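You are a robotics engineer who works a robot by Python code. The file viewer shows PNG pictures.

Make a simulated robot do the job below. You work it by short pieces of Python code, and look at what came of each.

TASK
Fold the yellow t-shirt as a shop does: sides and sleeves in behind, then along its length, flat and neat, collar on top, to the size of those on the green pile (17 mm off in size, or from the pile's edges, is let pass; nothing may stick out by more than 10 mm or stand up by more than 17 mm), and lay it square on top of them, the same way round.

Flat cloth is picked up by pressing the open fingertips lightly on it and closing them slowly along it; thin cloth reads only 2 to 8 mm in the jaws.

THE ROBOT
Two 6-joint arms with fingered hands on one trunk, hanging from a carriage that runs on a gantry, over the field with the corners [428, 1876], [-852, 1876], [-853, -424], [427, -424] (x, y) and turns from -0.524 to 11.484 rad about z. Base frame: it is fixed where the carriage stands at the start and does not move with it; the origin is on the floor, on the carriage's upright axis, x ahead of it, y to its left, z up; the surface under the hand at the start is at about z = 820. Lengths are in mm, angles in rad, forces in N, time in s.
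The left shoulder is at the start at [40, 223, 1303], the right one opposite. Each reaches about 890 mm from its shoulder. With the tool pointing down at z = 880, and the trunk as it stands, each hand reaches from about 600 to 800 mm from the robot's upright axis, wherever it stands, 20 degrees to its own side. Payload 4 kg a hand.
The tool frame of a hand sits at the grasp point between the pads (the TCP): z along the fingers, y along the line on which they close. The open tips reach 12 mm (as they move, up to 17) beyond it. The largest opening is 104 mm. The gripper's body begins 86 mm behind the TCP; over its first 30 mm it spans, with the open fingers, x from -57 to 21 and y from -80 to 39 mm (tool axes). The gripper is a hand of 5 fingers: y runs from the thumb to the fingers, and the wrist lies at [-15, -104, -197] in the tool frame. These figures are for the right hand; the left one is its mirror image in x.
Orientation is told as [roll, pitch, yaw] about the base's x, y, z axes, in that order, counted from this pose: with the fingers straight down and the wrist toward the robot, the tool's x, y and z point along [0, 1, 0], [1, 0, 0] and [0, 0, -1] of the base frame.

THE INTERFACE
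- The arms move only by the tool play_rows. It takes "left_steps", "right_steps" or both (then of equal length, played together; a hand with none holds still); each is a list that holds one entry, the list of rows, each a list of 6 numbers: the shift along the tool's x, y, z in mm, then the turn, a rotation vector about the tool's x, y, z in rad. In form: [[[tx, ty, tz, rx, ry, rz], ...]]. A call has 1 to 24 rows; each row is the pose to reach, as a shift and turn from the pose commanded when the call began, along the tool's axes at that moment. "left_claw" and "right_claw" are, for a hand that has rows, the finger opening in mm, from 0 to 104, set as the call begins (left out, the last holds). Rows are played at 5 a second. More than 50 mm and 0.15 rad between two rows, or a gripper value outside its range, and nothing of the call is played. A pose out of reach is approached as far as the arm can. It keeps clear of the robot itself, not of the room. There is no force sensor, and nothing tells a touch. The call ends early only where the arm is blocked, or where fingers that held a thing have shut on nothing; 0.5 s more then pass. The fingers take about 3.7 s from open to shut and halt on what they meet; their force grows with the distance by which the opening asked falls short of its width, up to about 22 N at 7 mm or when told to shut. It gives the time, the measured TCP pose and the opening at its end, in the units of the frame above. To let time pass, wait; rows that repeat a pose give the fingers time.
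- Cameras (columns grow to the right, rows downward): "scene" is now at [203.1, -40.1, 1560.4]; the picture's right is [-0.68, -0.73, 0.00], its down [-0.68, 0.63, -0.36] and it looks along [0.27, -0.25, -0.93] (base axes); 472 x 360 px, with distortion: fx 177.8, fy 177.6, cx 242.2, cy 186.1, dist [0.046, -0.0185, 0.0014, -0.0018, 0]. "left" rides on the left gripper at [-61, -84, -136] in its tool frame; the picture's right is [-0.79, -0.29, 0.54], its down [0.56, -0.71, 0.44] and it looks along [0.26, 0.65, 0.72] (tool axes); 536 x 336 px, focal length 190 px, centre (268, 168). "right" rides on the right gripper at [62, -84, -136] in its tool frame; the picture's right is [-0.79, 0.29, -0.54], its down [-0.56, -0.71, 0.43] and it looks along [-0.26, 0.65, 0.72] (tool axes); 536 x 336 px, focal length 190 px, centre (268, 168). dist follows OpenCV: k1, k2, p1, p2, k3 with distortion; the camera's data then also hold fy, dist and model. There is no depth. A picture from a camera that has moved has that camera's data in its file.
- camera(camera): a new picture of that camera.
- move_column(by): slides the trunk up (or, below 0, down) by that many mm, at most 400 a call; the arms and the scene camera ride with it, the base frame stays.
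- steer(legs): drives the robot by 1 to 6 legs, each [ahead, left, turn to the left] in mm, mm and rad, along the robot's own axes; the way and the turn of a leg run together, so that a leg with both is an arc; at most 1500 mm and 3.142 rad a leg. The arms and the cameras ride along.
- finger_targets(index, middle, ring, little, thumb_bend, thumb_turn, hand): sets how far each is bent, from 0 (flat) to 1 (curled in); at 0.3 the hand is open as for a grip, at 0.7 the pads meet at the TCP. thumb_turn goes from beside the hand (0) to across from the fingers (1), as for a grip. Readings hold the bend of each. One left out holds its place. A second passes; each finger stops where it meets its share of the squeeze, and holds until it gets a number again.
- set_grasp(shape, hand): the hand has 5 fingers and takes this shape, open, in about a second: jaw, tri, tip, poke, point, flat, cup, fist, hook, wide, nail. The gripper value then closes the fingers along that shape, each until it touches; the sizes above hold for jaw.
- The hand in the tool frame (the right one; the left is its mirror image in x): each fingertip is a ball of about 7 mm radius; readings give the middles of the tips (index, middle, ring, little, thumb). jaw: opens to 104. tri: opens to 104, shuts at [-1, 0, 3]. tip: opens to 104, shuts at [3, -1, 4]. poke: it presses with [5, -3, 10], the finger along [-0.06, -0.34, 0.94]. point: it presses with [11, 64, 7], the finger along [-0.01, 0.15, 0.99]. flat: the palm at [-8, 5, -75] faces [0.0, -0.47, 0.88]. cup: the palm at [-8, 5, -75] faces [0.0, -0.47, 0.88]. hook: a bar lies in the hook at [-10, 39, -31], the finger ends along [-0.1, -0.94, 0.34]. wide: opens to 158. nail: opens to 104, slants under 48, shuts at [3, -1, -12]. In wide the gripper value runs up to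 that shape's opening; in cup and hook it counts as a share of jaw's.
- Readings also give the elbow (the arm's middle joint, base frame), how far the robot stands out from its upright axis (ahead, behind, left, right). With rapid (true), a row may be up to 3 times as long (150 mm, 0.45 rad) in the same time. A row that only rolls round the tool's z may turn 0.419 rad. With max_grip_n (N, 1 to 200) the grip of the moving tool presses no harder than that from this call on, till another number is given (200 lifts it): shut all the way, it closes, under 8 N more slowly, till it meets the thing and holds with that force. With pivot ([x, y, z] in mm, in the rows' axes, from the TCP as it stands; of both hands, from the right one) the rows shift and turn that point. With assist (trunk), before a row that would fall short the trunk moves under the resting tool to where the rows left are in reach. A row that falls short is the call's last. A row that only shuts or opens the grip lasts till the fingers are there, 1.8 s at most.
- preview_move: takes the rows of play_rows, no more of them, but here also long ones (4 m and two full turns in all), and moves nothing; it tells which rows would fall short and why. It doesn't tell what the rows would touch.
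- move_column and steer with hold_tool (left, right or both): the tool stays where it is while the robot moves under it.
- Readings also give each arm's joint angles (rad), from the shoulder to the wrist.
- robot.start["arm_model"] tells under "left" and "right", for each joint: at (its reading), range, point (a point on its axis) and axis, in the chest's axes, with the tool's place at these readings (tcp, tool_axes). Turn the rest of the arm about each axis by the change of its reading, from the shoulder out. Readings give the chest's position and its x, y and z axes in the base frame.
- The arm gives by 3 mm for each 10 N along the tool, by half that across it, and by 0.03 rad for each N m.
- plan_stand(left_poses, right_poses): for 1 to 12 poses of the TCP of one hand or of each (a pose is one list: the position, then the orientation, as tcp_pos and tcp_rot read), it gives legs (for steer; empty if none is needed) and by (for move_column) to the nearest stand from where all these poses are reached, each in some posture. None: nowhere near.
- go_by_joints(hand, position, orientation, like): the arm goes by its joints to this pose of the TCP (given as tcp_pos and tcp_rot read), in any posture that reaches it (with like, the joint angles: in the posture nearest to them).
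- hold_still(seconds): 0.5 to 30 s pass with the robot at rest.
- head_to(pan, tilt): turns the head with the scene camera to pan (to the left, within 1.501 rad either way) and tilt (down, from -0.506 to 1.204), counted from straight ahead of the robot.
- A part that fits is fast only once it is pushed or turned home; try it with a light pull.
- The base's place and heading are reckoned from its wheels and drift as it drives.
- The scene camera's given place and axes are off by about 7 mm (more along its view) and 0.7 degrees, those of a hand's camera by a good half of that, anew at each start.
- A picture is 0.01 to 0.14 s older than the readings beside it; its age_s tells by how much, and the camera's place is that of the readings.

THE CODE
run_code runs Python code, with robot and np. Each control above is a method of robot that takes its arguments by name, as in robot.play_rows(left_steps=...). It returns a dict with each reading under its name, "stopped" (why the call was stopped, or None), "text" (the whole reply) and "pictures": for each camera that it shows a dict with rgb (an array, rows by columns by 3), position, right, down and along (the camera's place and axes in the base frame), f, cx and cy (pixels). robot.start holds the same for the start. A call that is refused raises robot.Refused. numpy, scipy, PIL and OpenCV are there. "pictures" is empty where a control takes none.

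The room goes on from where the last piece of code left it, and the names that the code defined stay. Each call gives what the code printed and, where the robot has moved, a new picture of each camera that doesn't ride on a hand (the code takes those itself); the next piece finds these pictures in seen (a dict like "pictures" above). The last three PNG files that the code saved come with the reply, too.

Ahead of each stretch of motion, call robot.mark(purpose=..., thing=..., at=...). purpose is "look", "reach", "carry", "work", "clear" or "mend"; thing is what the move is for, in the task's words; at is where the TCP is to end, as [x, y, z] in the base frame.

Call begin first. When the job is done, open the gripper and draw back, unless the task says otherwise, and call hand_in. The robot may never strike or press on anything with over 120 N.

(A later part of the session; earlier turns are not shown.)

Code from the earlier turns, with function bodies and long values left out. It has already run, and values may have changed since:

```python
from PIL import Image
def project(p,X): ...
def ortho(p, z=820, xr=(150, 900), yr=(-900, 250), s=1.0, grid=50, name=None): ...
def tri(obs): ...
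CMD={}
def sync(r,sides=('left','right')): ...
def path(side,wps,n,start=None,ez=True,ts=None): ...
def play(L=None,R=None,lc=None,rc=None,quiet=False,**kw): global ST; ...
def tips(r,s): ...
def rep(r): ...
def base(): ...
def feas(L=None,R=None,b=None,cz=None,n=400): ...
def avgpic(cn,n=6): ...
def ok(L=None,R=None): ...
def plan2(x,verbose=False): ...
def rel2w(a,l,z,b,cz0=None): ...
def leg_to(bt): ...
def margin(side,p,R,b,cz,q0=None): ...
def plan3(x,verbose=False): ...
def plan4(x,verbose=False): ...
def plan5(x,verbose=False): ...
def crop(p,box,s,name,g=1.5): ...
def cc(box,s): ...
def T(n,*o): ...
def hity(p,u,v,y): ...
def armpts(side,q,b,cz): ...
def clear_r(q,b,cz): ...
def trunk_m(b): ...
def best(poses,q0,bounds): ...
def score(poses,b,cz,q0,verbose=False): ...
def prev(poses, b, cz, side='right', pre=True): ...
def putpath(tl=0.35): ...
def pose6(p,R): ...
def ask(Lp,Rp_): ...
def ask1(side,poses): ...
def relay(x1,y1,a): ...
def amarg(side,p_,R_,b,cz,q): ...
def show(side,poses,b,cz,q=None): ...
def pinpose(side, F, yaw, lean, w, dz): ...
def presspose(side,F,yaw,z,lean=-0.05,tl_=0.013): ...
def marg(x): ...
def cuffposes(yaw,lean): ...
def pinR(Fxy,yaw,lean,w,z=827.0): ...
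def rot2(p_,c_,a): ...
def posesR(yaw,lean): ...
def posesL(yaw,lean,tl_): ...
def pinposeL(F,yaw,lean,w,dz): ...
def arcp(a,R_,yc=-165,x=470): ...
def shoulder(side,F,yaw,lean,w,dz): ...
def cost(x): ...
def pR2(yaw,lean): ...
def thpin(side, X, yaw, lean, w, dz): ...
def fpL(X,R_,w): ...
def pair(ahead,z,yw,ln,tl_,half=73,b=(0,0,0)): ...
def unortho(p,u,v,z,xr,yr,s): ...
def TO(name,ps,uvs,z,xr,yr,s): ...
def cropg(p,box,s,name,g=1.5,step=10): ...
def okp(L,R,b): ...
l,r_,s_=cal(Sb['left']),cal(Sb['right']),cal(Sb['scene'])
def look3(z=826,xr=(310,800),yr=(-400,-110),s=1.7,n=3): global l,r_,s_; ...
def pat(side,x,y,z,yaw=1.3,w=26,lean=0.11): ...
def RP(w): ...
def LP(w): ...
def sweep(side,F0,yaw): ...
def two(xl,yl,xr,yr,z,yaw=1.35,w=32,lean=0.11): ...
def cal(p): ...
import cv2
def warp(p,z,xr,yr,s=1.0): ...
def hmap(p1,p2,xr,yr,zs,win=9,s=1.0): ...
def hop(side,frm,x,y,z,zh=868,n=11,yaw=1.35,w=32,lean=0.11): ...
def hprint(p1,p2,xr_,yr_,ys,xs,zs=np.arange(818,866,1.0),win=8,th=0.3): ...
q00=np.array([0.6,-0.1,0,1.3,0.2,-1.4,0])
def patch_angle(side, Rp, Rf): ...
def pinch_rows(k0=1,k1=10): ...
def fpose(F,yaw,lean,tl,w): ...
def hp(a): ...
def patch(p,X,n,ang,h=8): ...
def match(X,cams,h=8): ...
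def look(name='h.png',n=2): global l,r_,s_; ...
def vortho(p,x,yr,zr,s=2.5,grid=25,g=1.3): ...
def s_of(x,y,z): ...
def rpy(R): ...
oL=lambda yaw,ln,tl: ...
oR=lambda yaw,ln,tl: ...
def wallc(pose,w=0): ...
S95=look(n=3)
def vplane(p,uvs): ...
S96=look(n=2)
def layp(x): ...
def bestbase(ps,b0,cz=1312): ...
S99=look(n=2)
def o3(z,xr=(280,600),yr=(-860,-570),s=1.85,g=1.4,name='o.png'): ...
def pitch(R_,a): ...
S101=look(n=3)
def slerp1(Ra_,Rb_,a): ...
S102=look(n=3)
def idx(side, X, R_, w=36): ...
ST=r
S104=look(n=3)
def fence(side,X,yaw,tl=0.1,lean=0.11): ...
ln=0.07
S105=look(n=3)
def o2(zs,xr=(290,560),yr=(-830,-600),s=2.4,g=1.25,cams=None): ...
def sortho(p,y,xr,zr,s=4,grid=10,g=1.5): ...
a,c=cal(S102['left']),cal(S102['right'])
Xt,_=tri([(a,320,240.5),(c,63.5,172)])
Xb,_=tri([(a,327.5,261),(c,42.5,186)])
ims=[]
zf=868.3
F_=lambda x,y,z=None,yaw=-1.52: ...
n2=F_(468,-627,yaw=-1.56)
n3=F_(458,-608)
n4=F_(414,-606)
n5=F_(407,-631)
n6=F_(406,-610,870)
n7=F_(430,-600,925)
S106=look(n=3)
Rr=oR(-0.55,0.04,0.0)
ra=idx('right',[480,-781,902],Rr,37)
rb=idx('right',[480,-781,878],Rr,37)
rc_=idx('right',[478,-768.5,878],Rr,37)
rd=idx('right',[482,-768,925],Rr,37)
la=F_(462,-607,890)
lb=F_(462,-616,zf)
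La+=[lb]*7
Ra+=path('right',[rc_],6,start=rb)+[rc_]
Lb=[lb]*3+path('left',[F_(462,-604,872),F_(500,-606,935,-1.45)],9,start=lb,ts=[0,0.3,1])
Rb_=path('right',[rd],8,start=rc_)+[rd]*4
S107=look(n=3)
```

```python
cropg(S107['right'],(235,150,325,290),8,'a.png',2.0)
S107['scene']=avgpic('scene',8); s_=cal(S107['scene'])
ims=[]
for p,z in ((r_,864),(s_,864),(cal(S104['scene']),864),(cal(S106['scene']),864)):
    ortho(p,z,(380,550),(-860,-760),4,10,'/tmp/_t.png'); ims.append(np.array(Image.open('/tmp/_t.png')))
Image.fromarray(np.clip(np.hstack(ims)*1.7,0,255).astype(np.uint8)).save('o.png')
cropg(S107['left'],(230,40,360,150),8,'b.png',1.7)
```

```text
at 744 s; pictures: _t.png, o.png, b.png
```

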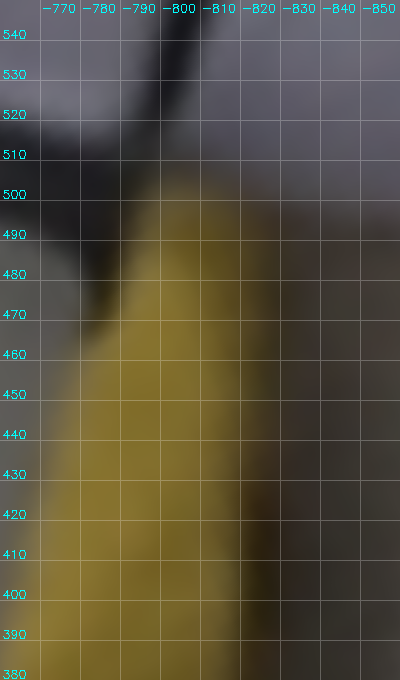

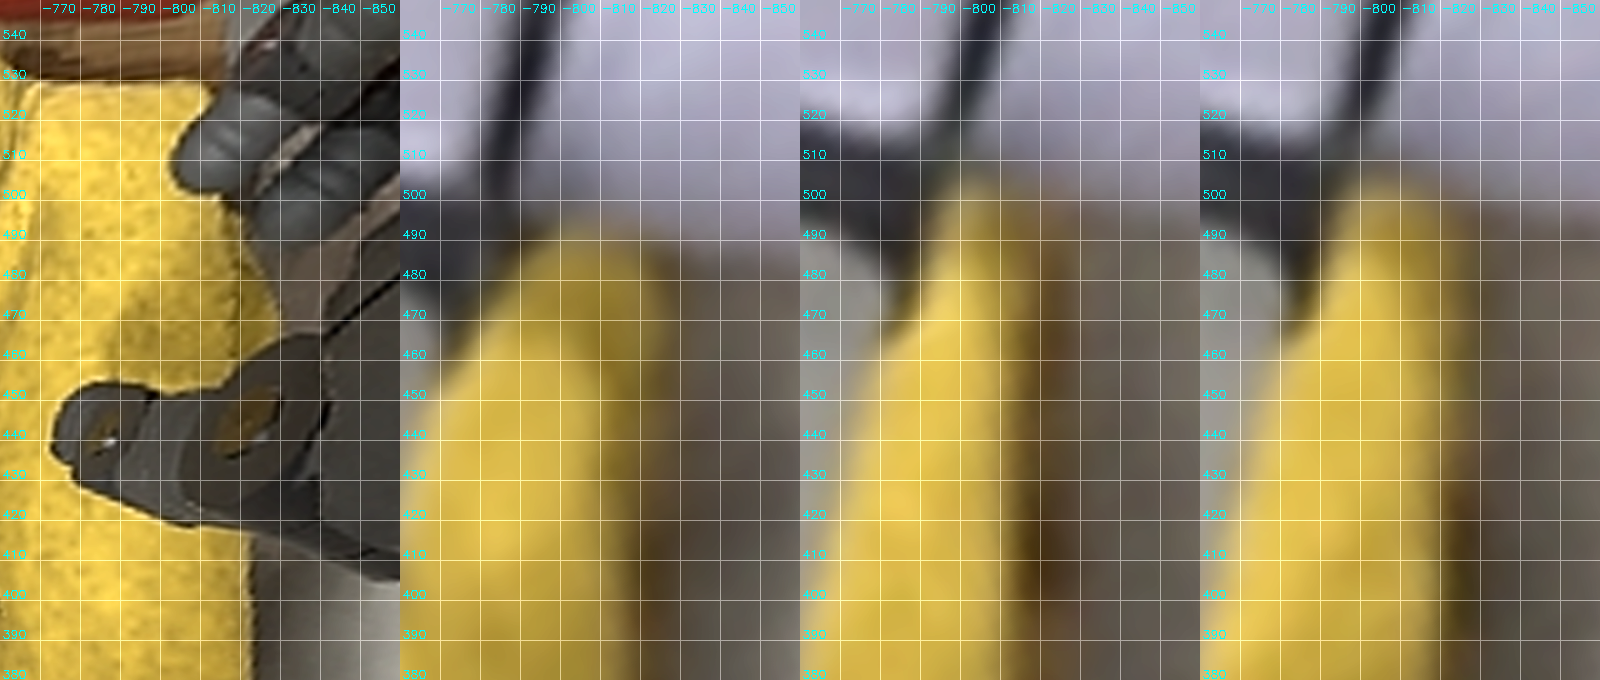

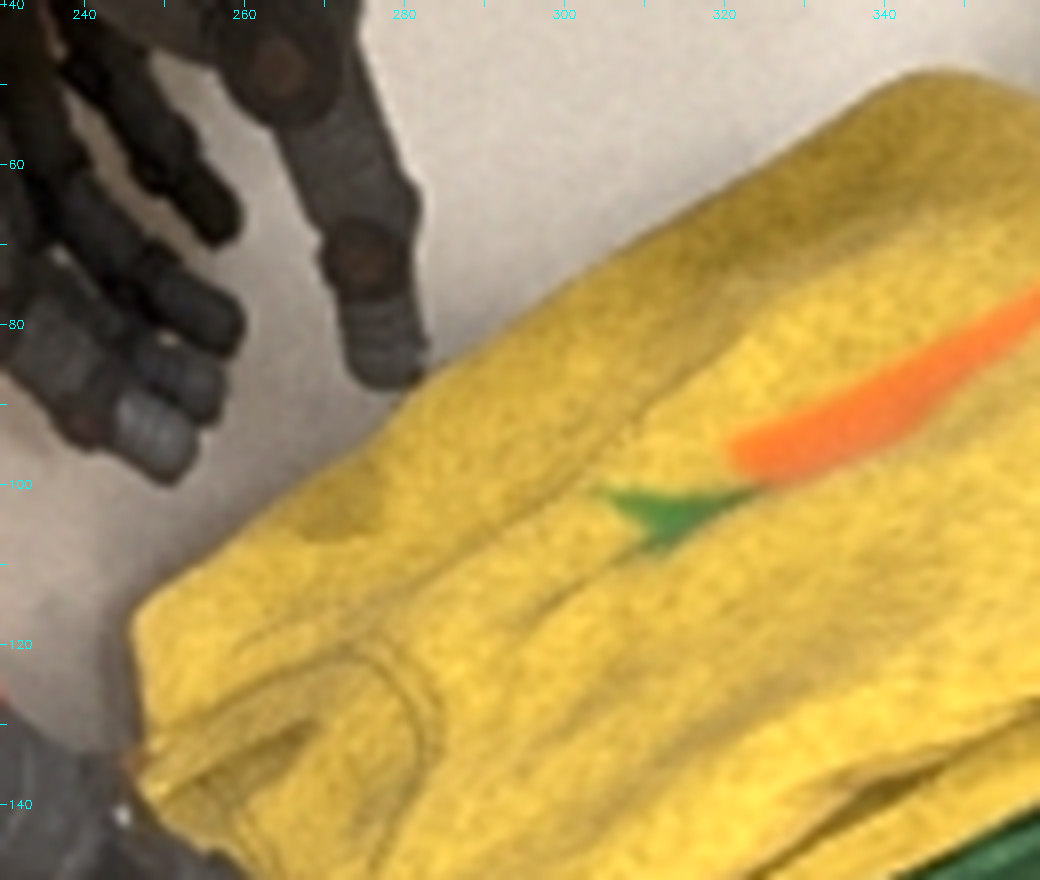

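```python
obs=[(S95,'left',[(215,40),(250,95)]),(S95,'right',[(370,108),(410,72)]),(S96,'left',[(175,32),(215,95)]),(S96,'right',[(250,154),(380,34)]),
     (S99,'left',[(110,24),(160,92)]),(S99,'right',[(255,102),(325,18)]),(S101,'left',[(85,20),(150,97)]),(S101,'right',[(262,80),(315,14)]),(S104,'right',[(280,57),(310,13)])]
def refine(p,u,v,du):
    g=cv2.GaussianBlur(np.asarray(p['rgb']).astype(np.float32).sum(-1),(0,0),1.2)
    k=np.arange(-9,10); row=g[int(v)-1:int(v)+2,int(u)-9:int(u)+10].mean(0)
    base_=np.linspace(row[0],row[-1],len(row)); return u-(u-int(u))+k[np.argmin(row-base_)]
A_=[];B_=[];tag=[]
for S,c,uvs in obs:
    p=cal(S[c]); o_=np.asarray(p['position'])
    for u,v in uvs:
        u2=refine(p,u,v,0)
        d=(u2-p['cx'])/p['f']*np.asarray(p['right'])+(v-p['cy'])/p['f']*np.asarray(p['down'])+np.asarray(p['along'])
        d=d[:2]/np.linalg.norm(d[:2]); n=np.array([-d[1],d[0]]); A_.append(n); B_.append(n@o_[:2]); tag.append((c,u,u2))
A_=np.array(A_);B_=np.array(B_); sol=np.linalg.lstsq(A_,B_,rcond=None)[0]; print(sol,np.round(A_@sol-B_,1)); print(tag)
for c in ('left','right'):
    m=np.array([t[0]==c for t in tag]); print(c,np.linalg.lstsq(A_[m],B_[m],rcond=None)[0])
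cropg(S107['right'],(235,150,325,290),7,'a.png',2.0)
```

```text
[ 891.90644278 -869.96216425] [-1.  -1.8  2.4  3.9  0.6 -0.8  0.2  3.7 -1.9 -1.6 -0.8  0.4 -1.3 -4.2 -1.9  1.2  1.6  1.4]
[('left', 215, np.int64(216)), ('left', 250, np.int64(249)), ('right', 370, np.int64(366)), ('right', 410, np.int64(408)), ('left', 175, np.int64(172)), ('left', 215, np.int64(210)), ('right', 250, np.int64(248)), ('right', 380, np.int64(379)), ('left', 110, np.int64(108)), ('left', 160, np.int64(160)), ('right', 255, np.int64(252)), ('right', 325, np.int64(323)), ('left', 85, np.int64(84)), ('left', 150, np.int64(149)), ('right', 262, np.int64(260)), ('right', 315, np.int64(314)), ('right', 280, np.int64(279)), ('right', 310, np.int64(308))]
left [ 887.35069527 -865.40216611]
right [ 878.61737364 -865.72277648]
at 744 s; pictures: a.png
```

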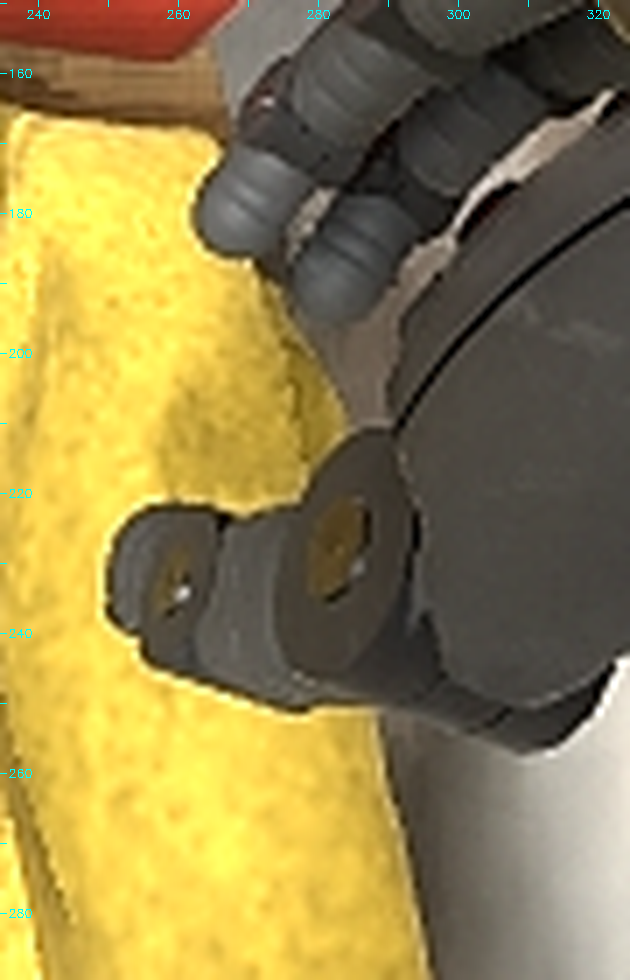

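```python
def rf(x,y,z,w,tl,yaw=-1.55,lean=0.07):
    R_=oR(yaw,lean,tl); return (np.array([x,y,z],float)-R_@np.array([-10.0,w/2+7.0,4.0]),R_)
t0=rf(463,-833,900,100,-0.17); t1=rf(463,-836,862.5,100,-0.17); t2=rf(463,-820,865,84,-0.22); t3=rf(463,-808,867,70,-0.28)
lb=F_(462,-616,zf)
for t,w in ((t1,100),(t3,70)):
    P=np.array([[11,w/2+6,3],[-10,w/2+7,4],[-31,w/2+7,0],[-55,w/2+3,-18],[0,-w/2-8,2],[-10,w/4+47,-40]]); print(np.round(t[0]+P@t[1].T).tolist())
b,m=bestbase([(lb,t1),(lb,t3),(F_(462,-607,890),t0)],(-105,-385,-0.33)); print(b,m)
print(okp([lb]*4,[t0,t1,t2,t3],b)); show('right',[t0,t1,t3],b,1312); show('left',[lb],b,1312)
```

```text
[[484.0, -835.0, 865.0], [463.0, -836.0, 862.0], [442.0, -837.0, 865.0], [417.0, -836.0, 882.0], [470.0, -723.0, 885.0], [460.0, -858.0, 903.0]]
[[484.0, -807.0, 870.0], [463.0, -808.0, 867.0], [442.0, -809.0, 869.0], [417.0, -810.0, 886.0], [471.0, -727.0, 893.0], [461.0, -842.0, 903.0]]
(-115, -415, np.float64(-0.32)) 20.5
OK
r [ 472. -777.  914.] [ 0.85 -0.3   0.    0.72 -0.66 -1.48  1.5 ] m 21 lim 0 elb [ 139. -628. 1119.] wr [ 441. -708. 1125.]
r [ 472. -780.  877.] [ 0.86 -0.28  0.    0.59 -0.66 -1.38  1.56] m 20 lim 1 elb [ 140. -635. 1120.] wr [ 441. -711. 1087.]
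r [ 472. -769.  883.] [ 0.87 -0.27  0.    0.64 -0.53 -1.43  1.51] m 28 lim 1 elb [ 141. -638. 1122.] wr [ 442. -723. 1100.]
l [ 449. -559.  867.] [ 0.56 -0.22  0.    1.25  0.5  -1.51 -1.04] m 21 lim 0 elb [ 163. -353. 1044.] wr [ 472. -435. 1052.]
at 744 s; pictures: scene
```

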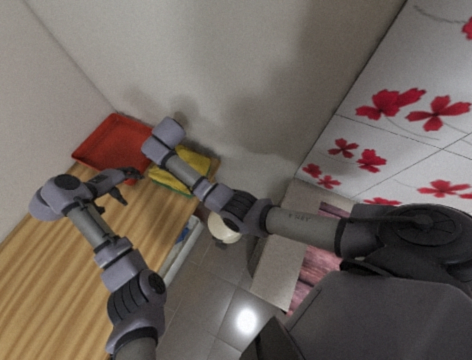

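```python
robot.mark(purpose='mend',thing='yellow t-shirt hem corner',at=[472,-769,883])
bt=(-112,-405,-0.325)
r=robot.steer(legs=[leg_to(bt)]); ST=r; sync(r); print(base(),np.round(CMD['right'][0]),np.round(CMD['left'][0]))
mid=(np.array([485,-748,930.]),oR(-1.05,0.05,-0.08)); t0=rf(463,-832,897,100,-0.17)
la=F_(462,-606,885)
Ra=path('right',[mid,t0],15); La=path('left',[la],15)
def clear(pose,w):
    P=np.array([[x,y,z] for x in (-61,24) for y,z in ((w/2+22,-40),(39,-100),(w/2+14,5))]); return round(float((pose[0]+P@pose[1].T)[:,1].min()+866))
print([clear(p,min(100,36+5.3*(k+1))) for k,p in enumerate(Ra)], [round(amarg('right',*p,base(),1312,q00)[3][6]+8) for p in Ra])
ok(La+[lb]*3,Ra+[t1,t2,t3]); play(La,Ra,rc=100)
S108=look(n=3); o2((868,864,864),xr=(330,560),yr=(-860,-600),s=2.3)
```

```text
(-113.2, -403.8, -0.324) [ 513. -742.  929.] [ 527. -530.  934.]
[48, 47, 44, 42, 39, 36, 34, 31, 28, 24, 19, 15, 13, 12, 11] [62, 65, 69, 73, 77, 81, 84, 86, 85, 83, 79, 74, 70, 66, 62]
t 748.5 stopped None chest [-112.8, -404.2, 1312.2]
  left [449.6, -549.1, 883.5] [-0.068, -0.1, -1.515] err [ 0.2  0.3 -0.5] w 97.9 bend [0.33, 0.32, 0.32, 0.34, 0.33, 0.98]
     tips [[-10.1, 52.0, 4.9], [10.5, 57.3, 4.0], [31.1, 56.8, 1.3], [53.8, 51.8, -16.0], [0.3, -58.5, 2.1]]
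  right [471.2, -776.3, 911.1] [0.068, 0.166, -1.548] err [-0.3  0.1 -0.2] w 94.8 bend [0.32, 0.32, 0.31, 0.32, 0.35, 0.98]
     tips [[10.4, 57.5, 2.9], [-9.4, 56.9, 4.0], [-31.5, 56.9, 0.2], [-53.3, 53.1, -17.4], [0.3, -58.5, 2.1]]
cams [ 397. -462. 1002.] [ 524. -712. 1064.] [  57. -510. 1563.]
at 749 s; pictures: scene, h.png, _t.png, o.png
```

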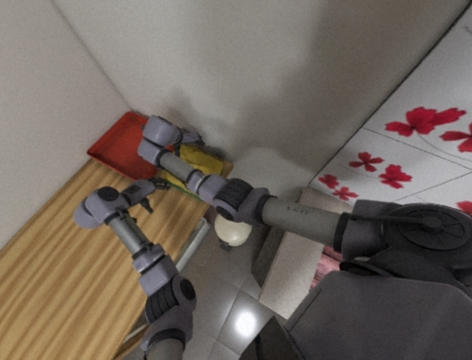

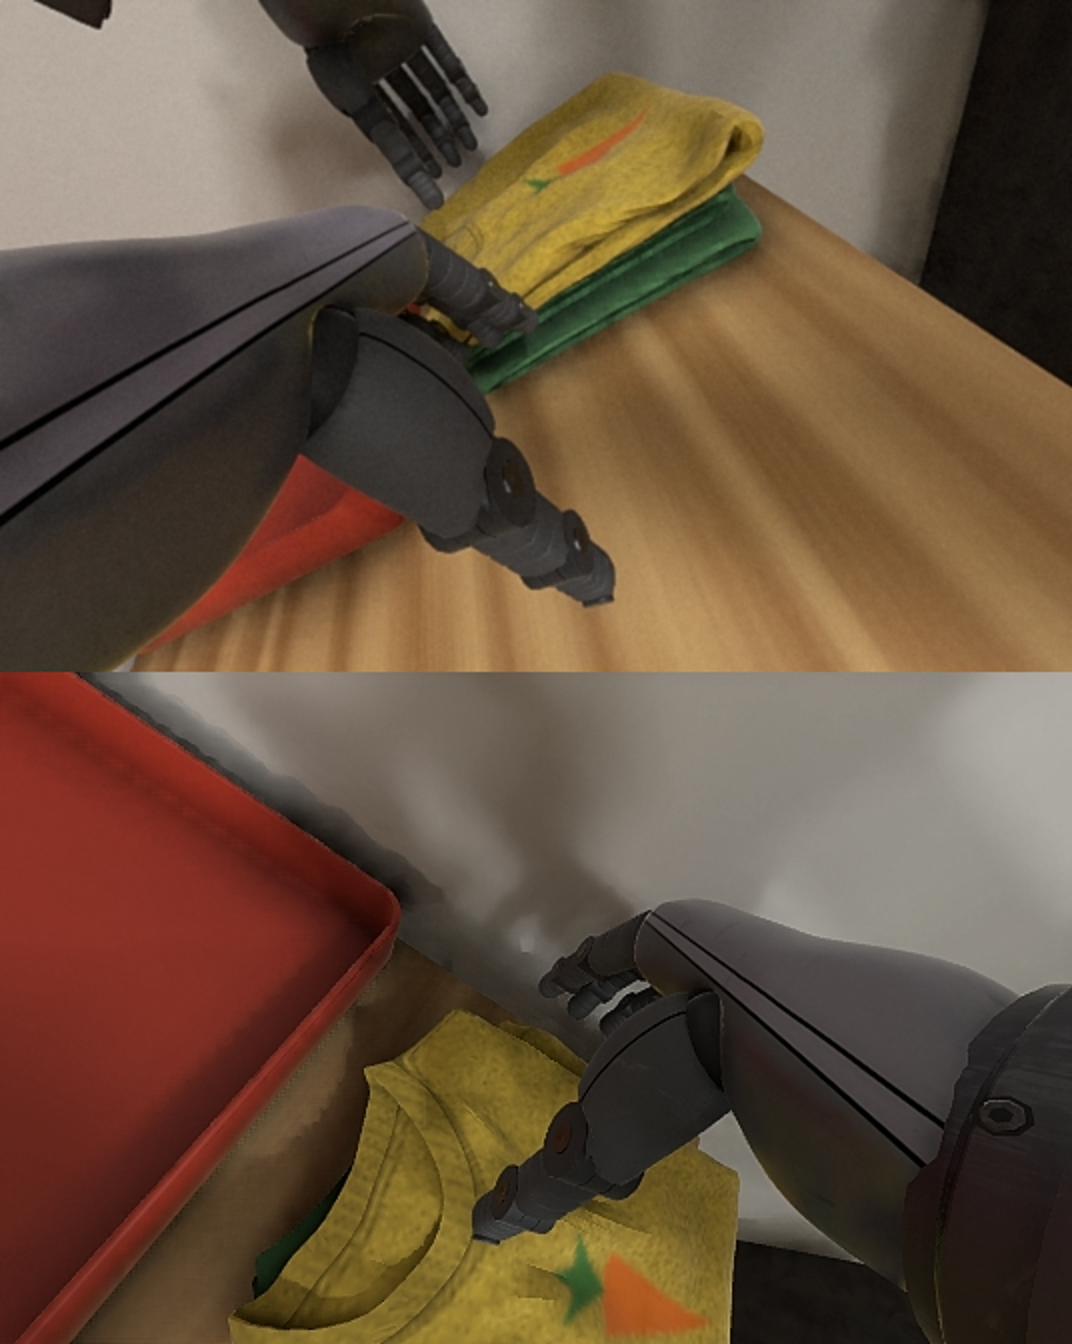

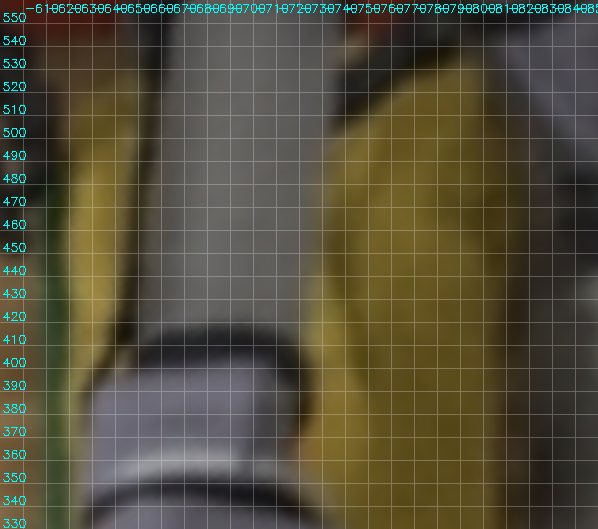

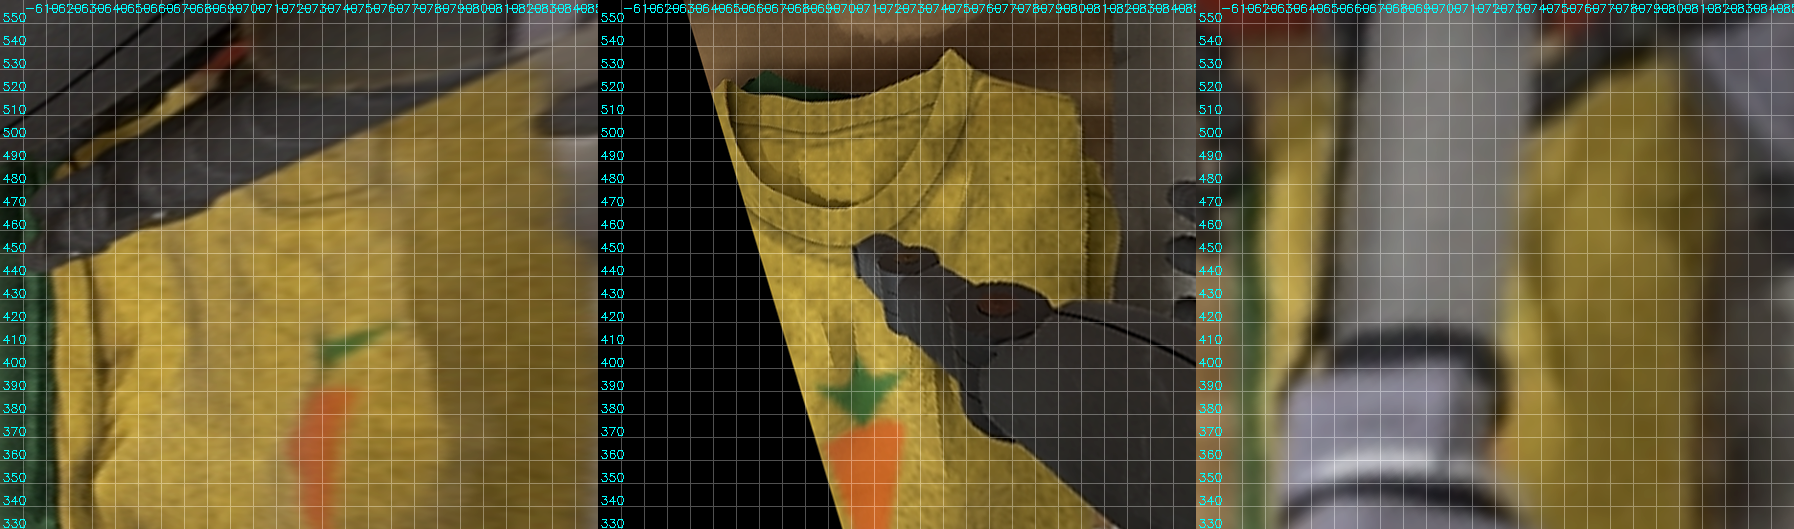

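```python
t1=rf(461,-835,862.5,100,-0.165)
Ra=path('right',[t1],6); La=path('left',[lb],6)
ok(La,Ra); play(La,Ra,quiet=True); print(np.round(tips(ST,'right')), np.round(np.array(ST['right_tcp_pos'])-t1[0],1))
Rs=[]
for k in range(1,9):
    a=min(k/6,1); Rs.append(rf(461,-835+28*a,862.5+4.5*a,100-30*a,-0.165-0.085*a))
ok(None,Rs); play(None,Rs,rc=70); print(np.round(tips(ST,'right')))
S109=look(n=2); o2((868,864,864),xr=(330,560),yr=(-860,-600),s=2.3)
```

```text
[[ 481. -835.  865.]
 [ 461. -835.  862.]
 [ 439. -836.  865.]
 [ 416. -835.  881.]
 [ 468. -721.  884.]] [-0.5  0.2 -0.1]
t 752.2 stopped None chest [-112.8, -404.3, 1312.2]
  left [450.0, -558.8, 867.5] [-0.07, -0.099, -1.52] err [0.6 0.6 0.2] w 97.5 bend [0.33, 0.32, 0.32, 0.34, 0.33, 0.98]
     tips [[-10.1, 52.0, 4.9], [10.5, 57.3, 4.0], [31.1, 56.8, 1.3], [53.8, 51.8, -16.0], [0.3, -58.5, 2.1]]
  right [469.4, -767.5, 882.1] [0.066, 0.246, -1.548] err [-0.5 -0.2  0.2] w 42.9 bend [0.54, 0.5, 0.57, 0.57, 0.55, 1.0]
     tips [[7.5, 27.8, 3.7], [-10.3, 32.8, 4.0], [-27.6, 25.4, -0.1], [-47.4, 24.7, -11.2], [0.2, -25.9, 2.4]]
[[ 478. -794.  872.]
 [ 460. -798.  870.]
 [ 442. -792.  874.]
 [ 422. -795.  884.]
 [ 469. -742.  886.]]
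cams [ 398. -471.  986.] [ 523. -715. 1040.] [  57. -511. 1563.]
at 752 s; pictures: scene, h.png, _t.png, o.png
```

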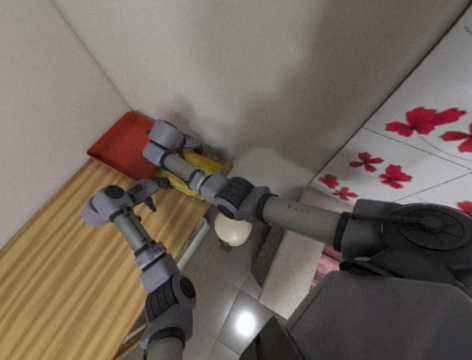

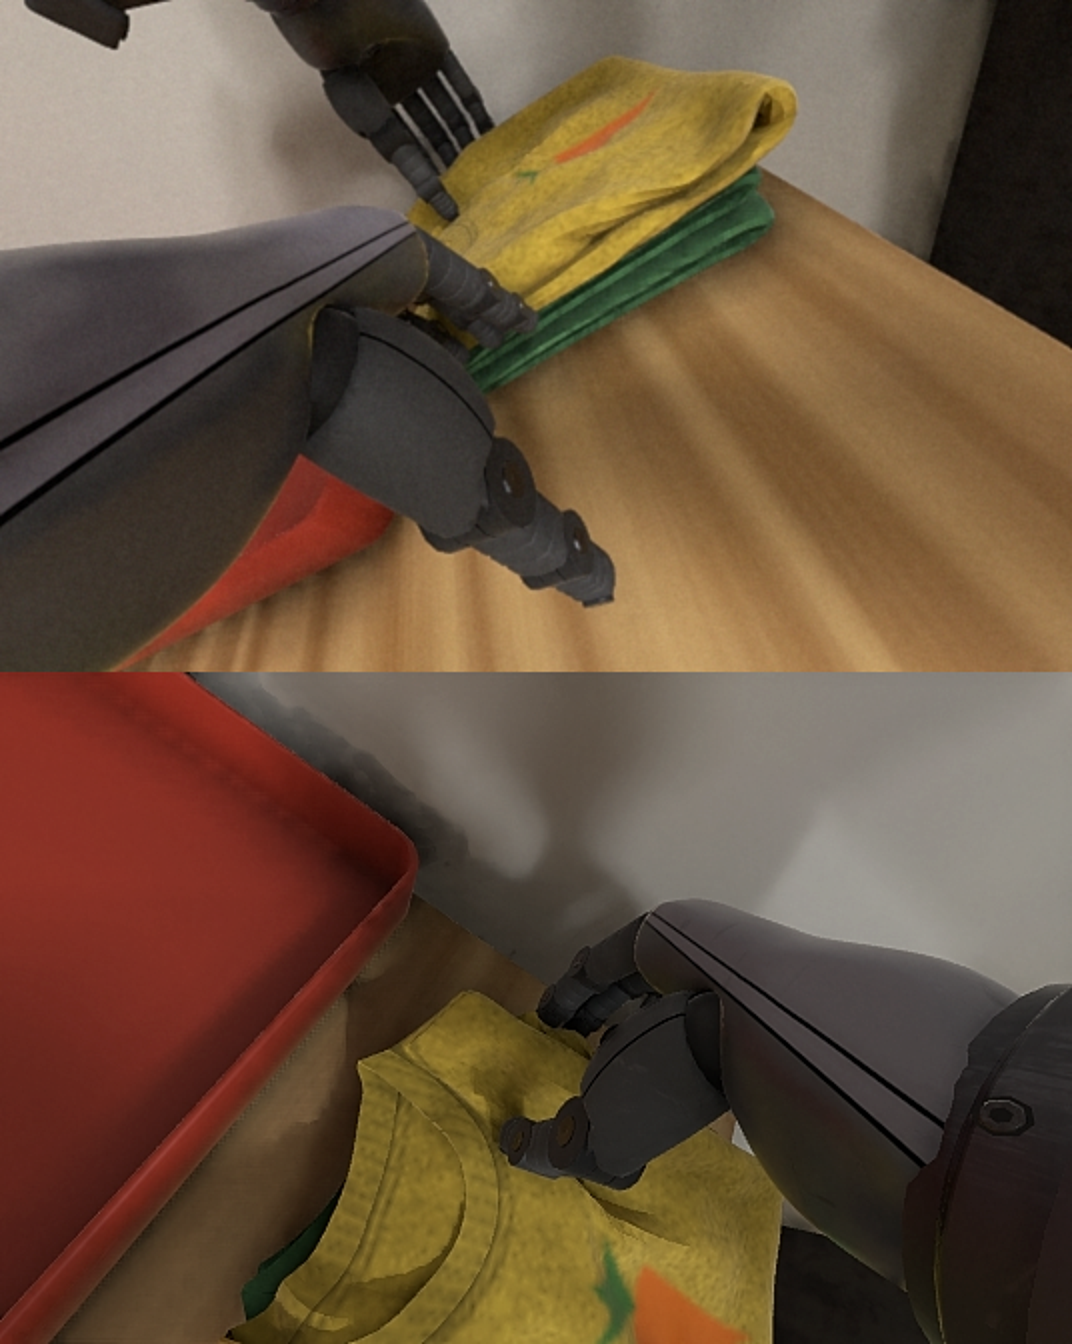

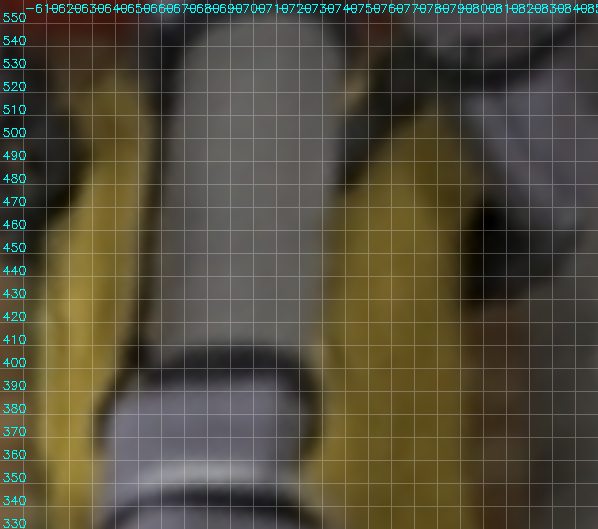

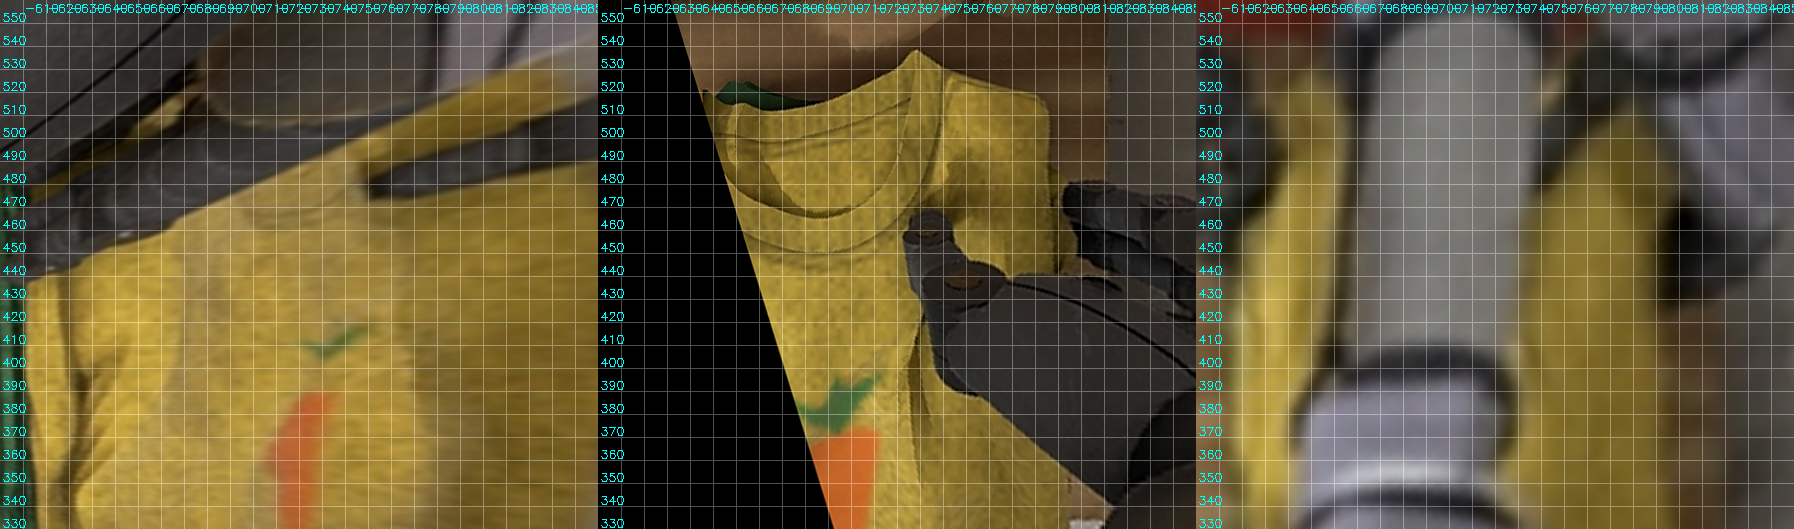

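```python
r=robot.camera(camera='right'); print(r.get('right_width'),r.get('right_bend'),r.get('right_fingertips'),r.get('t'))
print(ST['text'][:1500])
```

```text
None None None None
t: 752.2
left_tcp_pos: [450.0, -558.8, 867.5]
left_tcp_rot: [-0.07, -0.099, -1.52]
left_width: 97.5
left_shape: jaw
left_bend: [0.33, 0.32, 0.32, 0.34, 0.33, 0.98]
left_fingertips: [[-10.1, 52.0, 4.9], [10.5, 57.3, 4.0], [31.1, 56.8, 1.3], [53.8, 51.8, -16.0], [0.3, -58.5, 2.1]]
left_joint angles: [0.569, -0.241, 0.0, 1.23, 0.48, -1.501, -1.035]
left_elbow: [165.0, -348.0, 1047.0]
right_tcp_pos: [469.4, -767.5, 882.1]
right_tcp_rot: [0.066, 0.246, -1.548]
right_width: 42.9
right_shape: jaw
right_bend: [0.54, 0.5, 0.57, 0.57, 0.55, 1.0]
right_fingertips: [[7.5, 27.8, 3.7], [-10.3, 32.8, 4.0], [-27.6, 25.4, -0.1], [-47.4, 24.7, -11.2], [0.2, -25.9, 2.4]]
right_joint angles: [0.853, -0.267, 0.0, 0.654, -0.567, -1.424, 1.504]
right_elbow: [139.0, -628.0, 1117.0]
right joints allow a turn about the tool's z of: [0.175, -2.269]
trunk travel left (down, up): [-645.0, 155.0]
robot x, y, heading: [-113.1, -403.9, -0.324]
stands out: [710.0, 90.0, 290.0, 290.0]
chest position: [-112.8, -404.3, 1312.2]
chest axes: [[0.9486, -0.3166, 0.0001], [0.3166, 0.9486, -0.0002], [-0.0001, 0.0002, 1.0]]
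head pan, tilt: [-0.749, 1.199]
at 752 s; pictures: none, as the robot has not moved
```

```python
robot.mark(purpose='clear',thing='yellow t-shirt',at=[470,-755,945])
p0,R0_=CMD['right']
a1=(p0+[0,-5,1.5],oR(-1.55,0.07,-0.22)); a2=(p0+[0,-4,28],oR(-1.55,0.07,-0.18)); a3=(np.array([480,-757,950.]),oR(-1.55,0.07,-0.12))
Ra=path('right',[a1],5)+path('right',[a2,a3],9,start=a1)
La=[lb]*5+path('left',[F_(462,-603,872),F_(500,-606,935,-1.45)],9,start=lb,ts=[0,0.3,1])
ok(La,Ra); play(La,Ra,rc=68)
S110=look(n=3); o2((874,866,866),xr=(280,560),yr=(-850,-600),s=2.3)
```

```text
t 755.9 stopped None chest [-112.8, -404.2, 1312.2]
  left [484.3, -550.6, 934.6] [-0.07, -0.1, -1.452] err [ 0.8 -0.2  0.6] w 97.1 bend [0.33, 0.31, 0.32, 0.34, 0.33, 0.98]
     tips [[-10.1, 52.0, 4.9], [10.6, 58.0, 2.2], [31.1, 56.8, 1.3], [53.8, 51.8, -16.0], [0.3, -58.5, 2.1]]
  right [479.7, -757.0, 950.0] [0.071, 0.117, -1.548] err [-0.3  0.   0. ] w 67.1 bend [0.44, 0.44, 0.44, 0.44, 0.45, 0.99]
     tips [[9.2, 41.2, 3.8], [-9.8, 41.6, 5.2], [-30.6, 41.2, 1.4], [-52.2, 41.3, -11.5], [0.1, -42.7, 2.8]]
cams [ 427. -467. 1053.] [ 532. -685. 1100.] [  57. -510. 1563.]
at 756 s; pictures: scene, h.png, _t.png, o.png
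```

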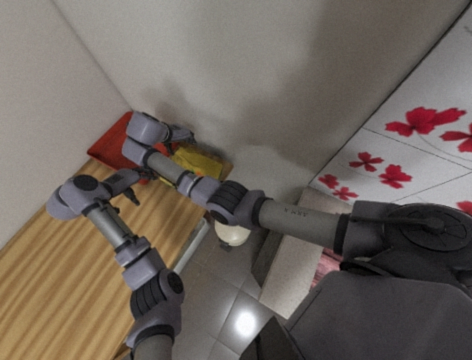

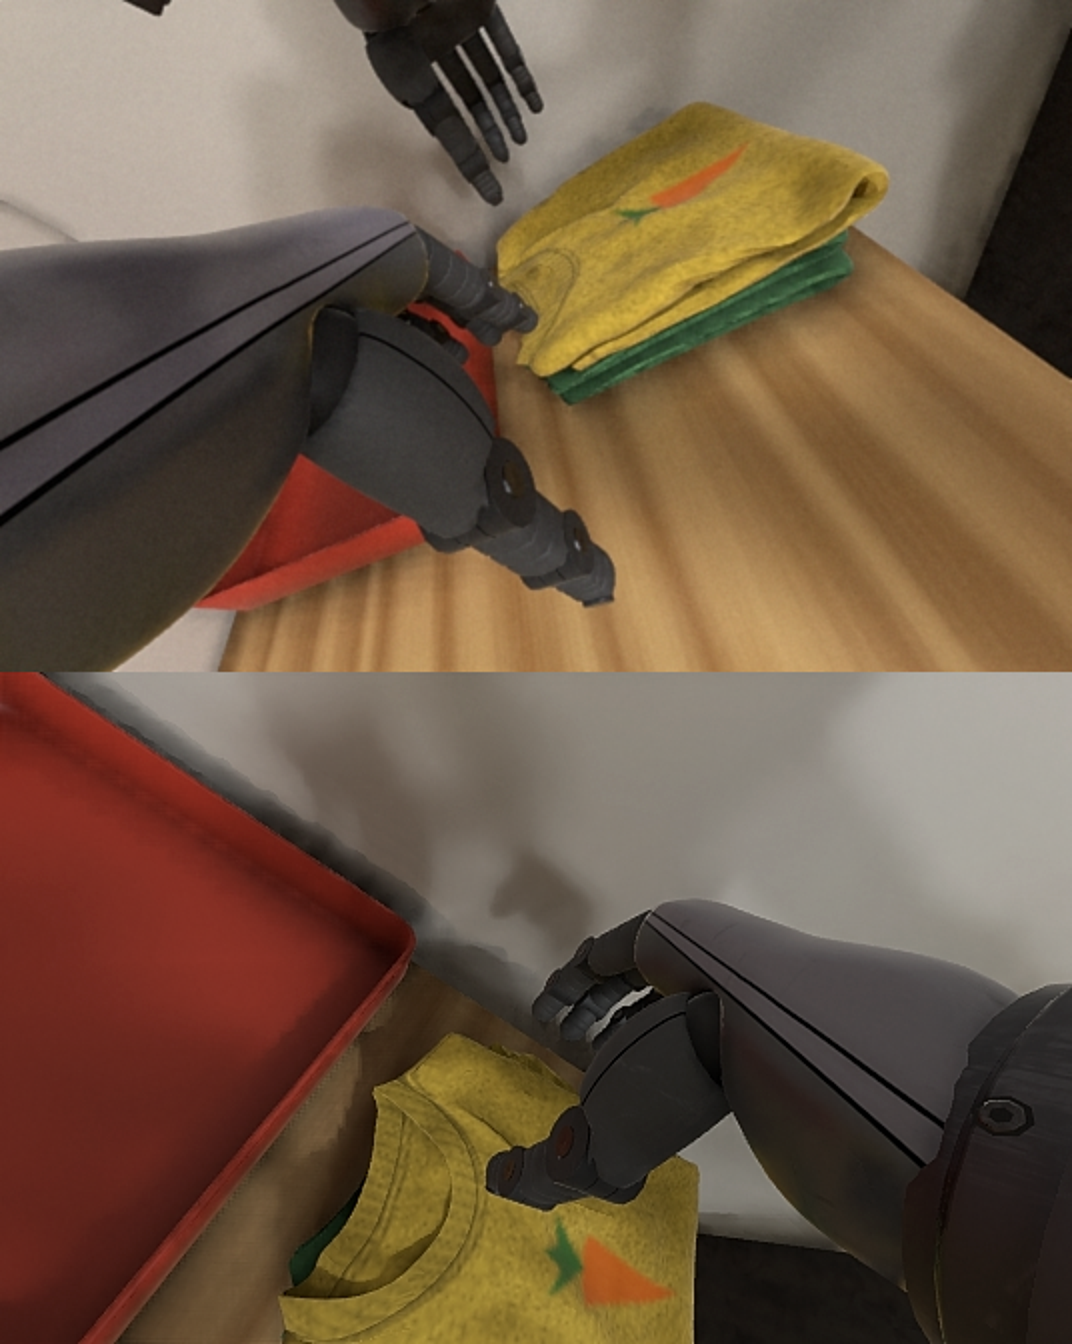

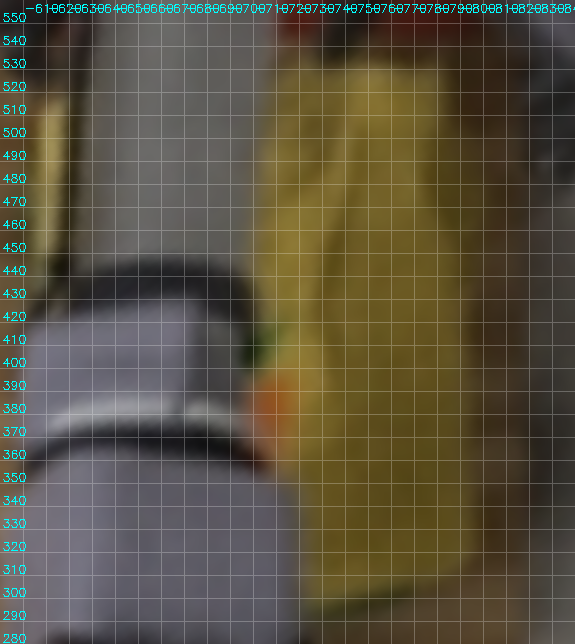

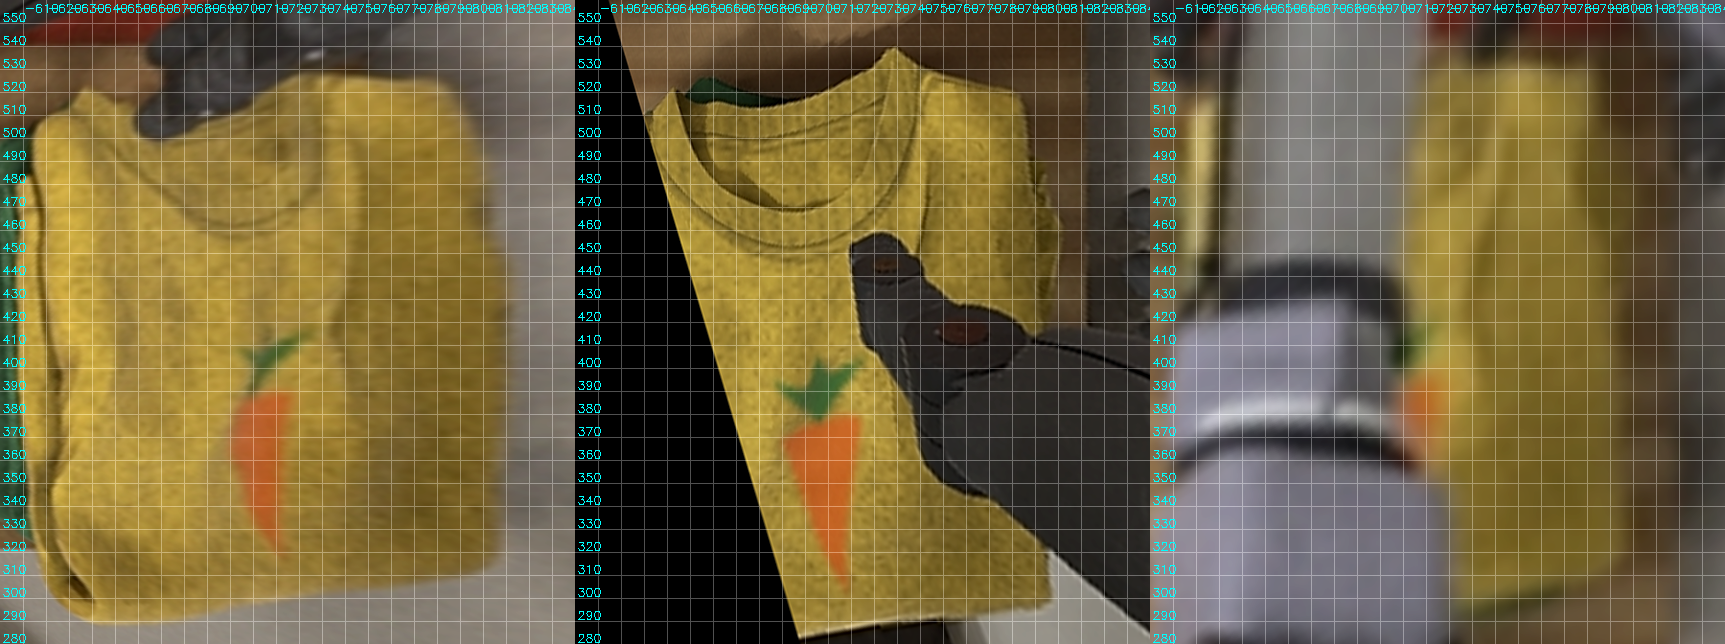

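```python
import inspect
S111=look(n=4)
o2((875,875,875),xr=(270,570),yr=(-840,-590),s=2.2)
rep(ST)
```

```text
cams [ 427. -467. 1053.] [ 532. -685. 1100.] [  57. -510. 1563.]
t 755.9 stopped None chest [-112.8, -404.2, 1312.2]
  left [484.3, -550.6, 934.6] [-0.07, -0.1, -1.452] err [ 0.8 -0.2  0.6] w 97.1 bend [0.33, 0.31, 0.32, 0.34, 0.33, 0.98]
     tips [[-10.1, 52.0, 4.9], [10.6, 58.0, 2.2], [31.1, 56.8, 1.3], [53.8, 51.8, -16.0], [0.3, -58.5, 2.1]]
  right [479.7, -757.0, 950.0] [0.071, 0.117, -1.548] err [-0.3  0.   0. ] w 67.1 bend [0.44, 0.44, 0.44, 0.44, 0.45, 0.99]
     tips [[9.2, 41.2, 3.8], [-9.8, 41.6, 5.2], [-30.6, 41.2, 1.4], [-52.2, 41.3, -11.5], [0.1, -42.7, 2.8]]
at 756 s; pictures: h.png, _t.png, o.png
```

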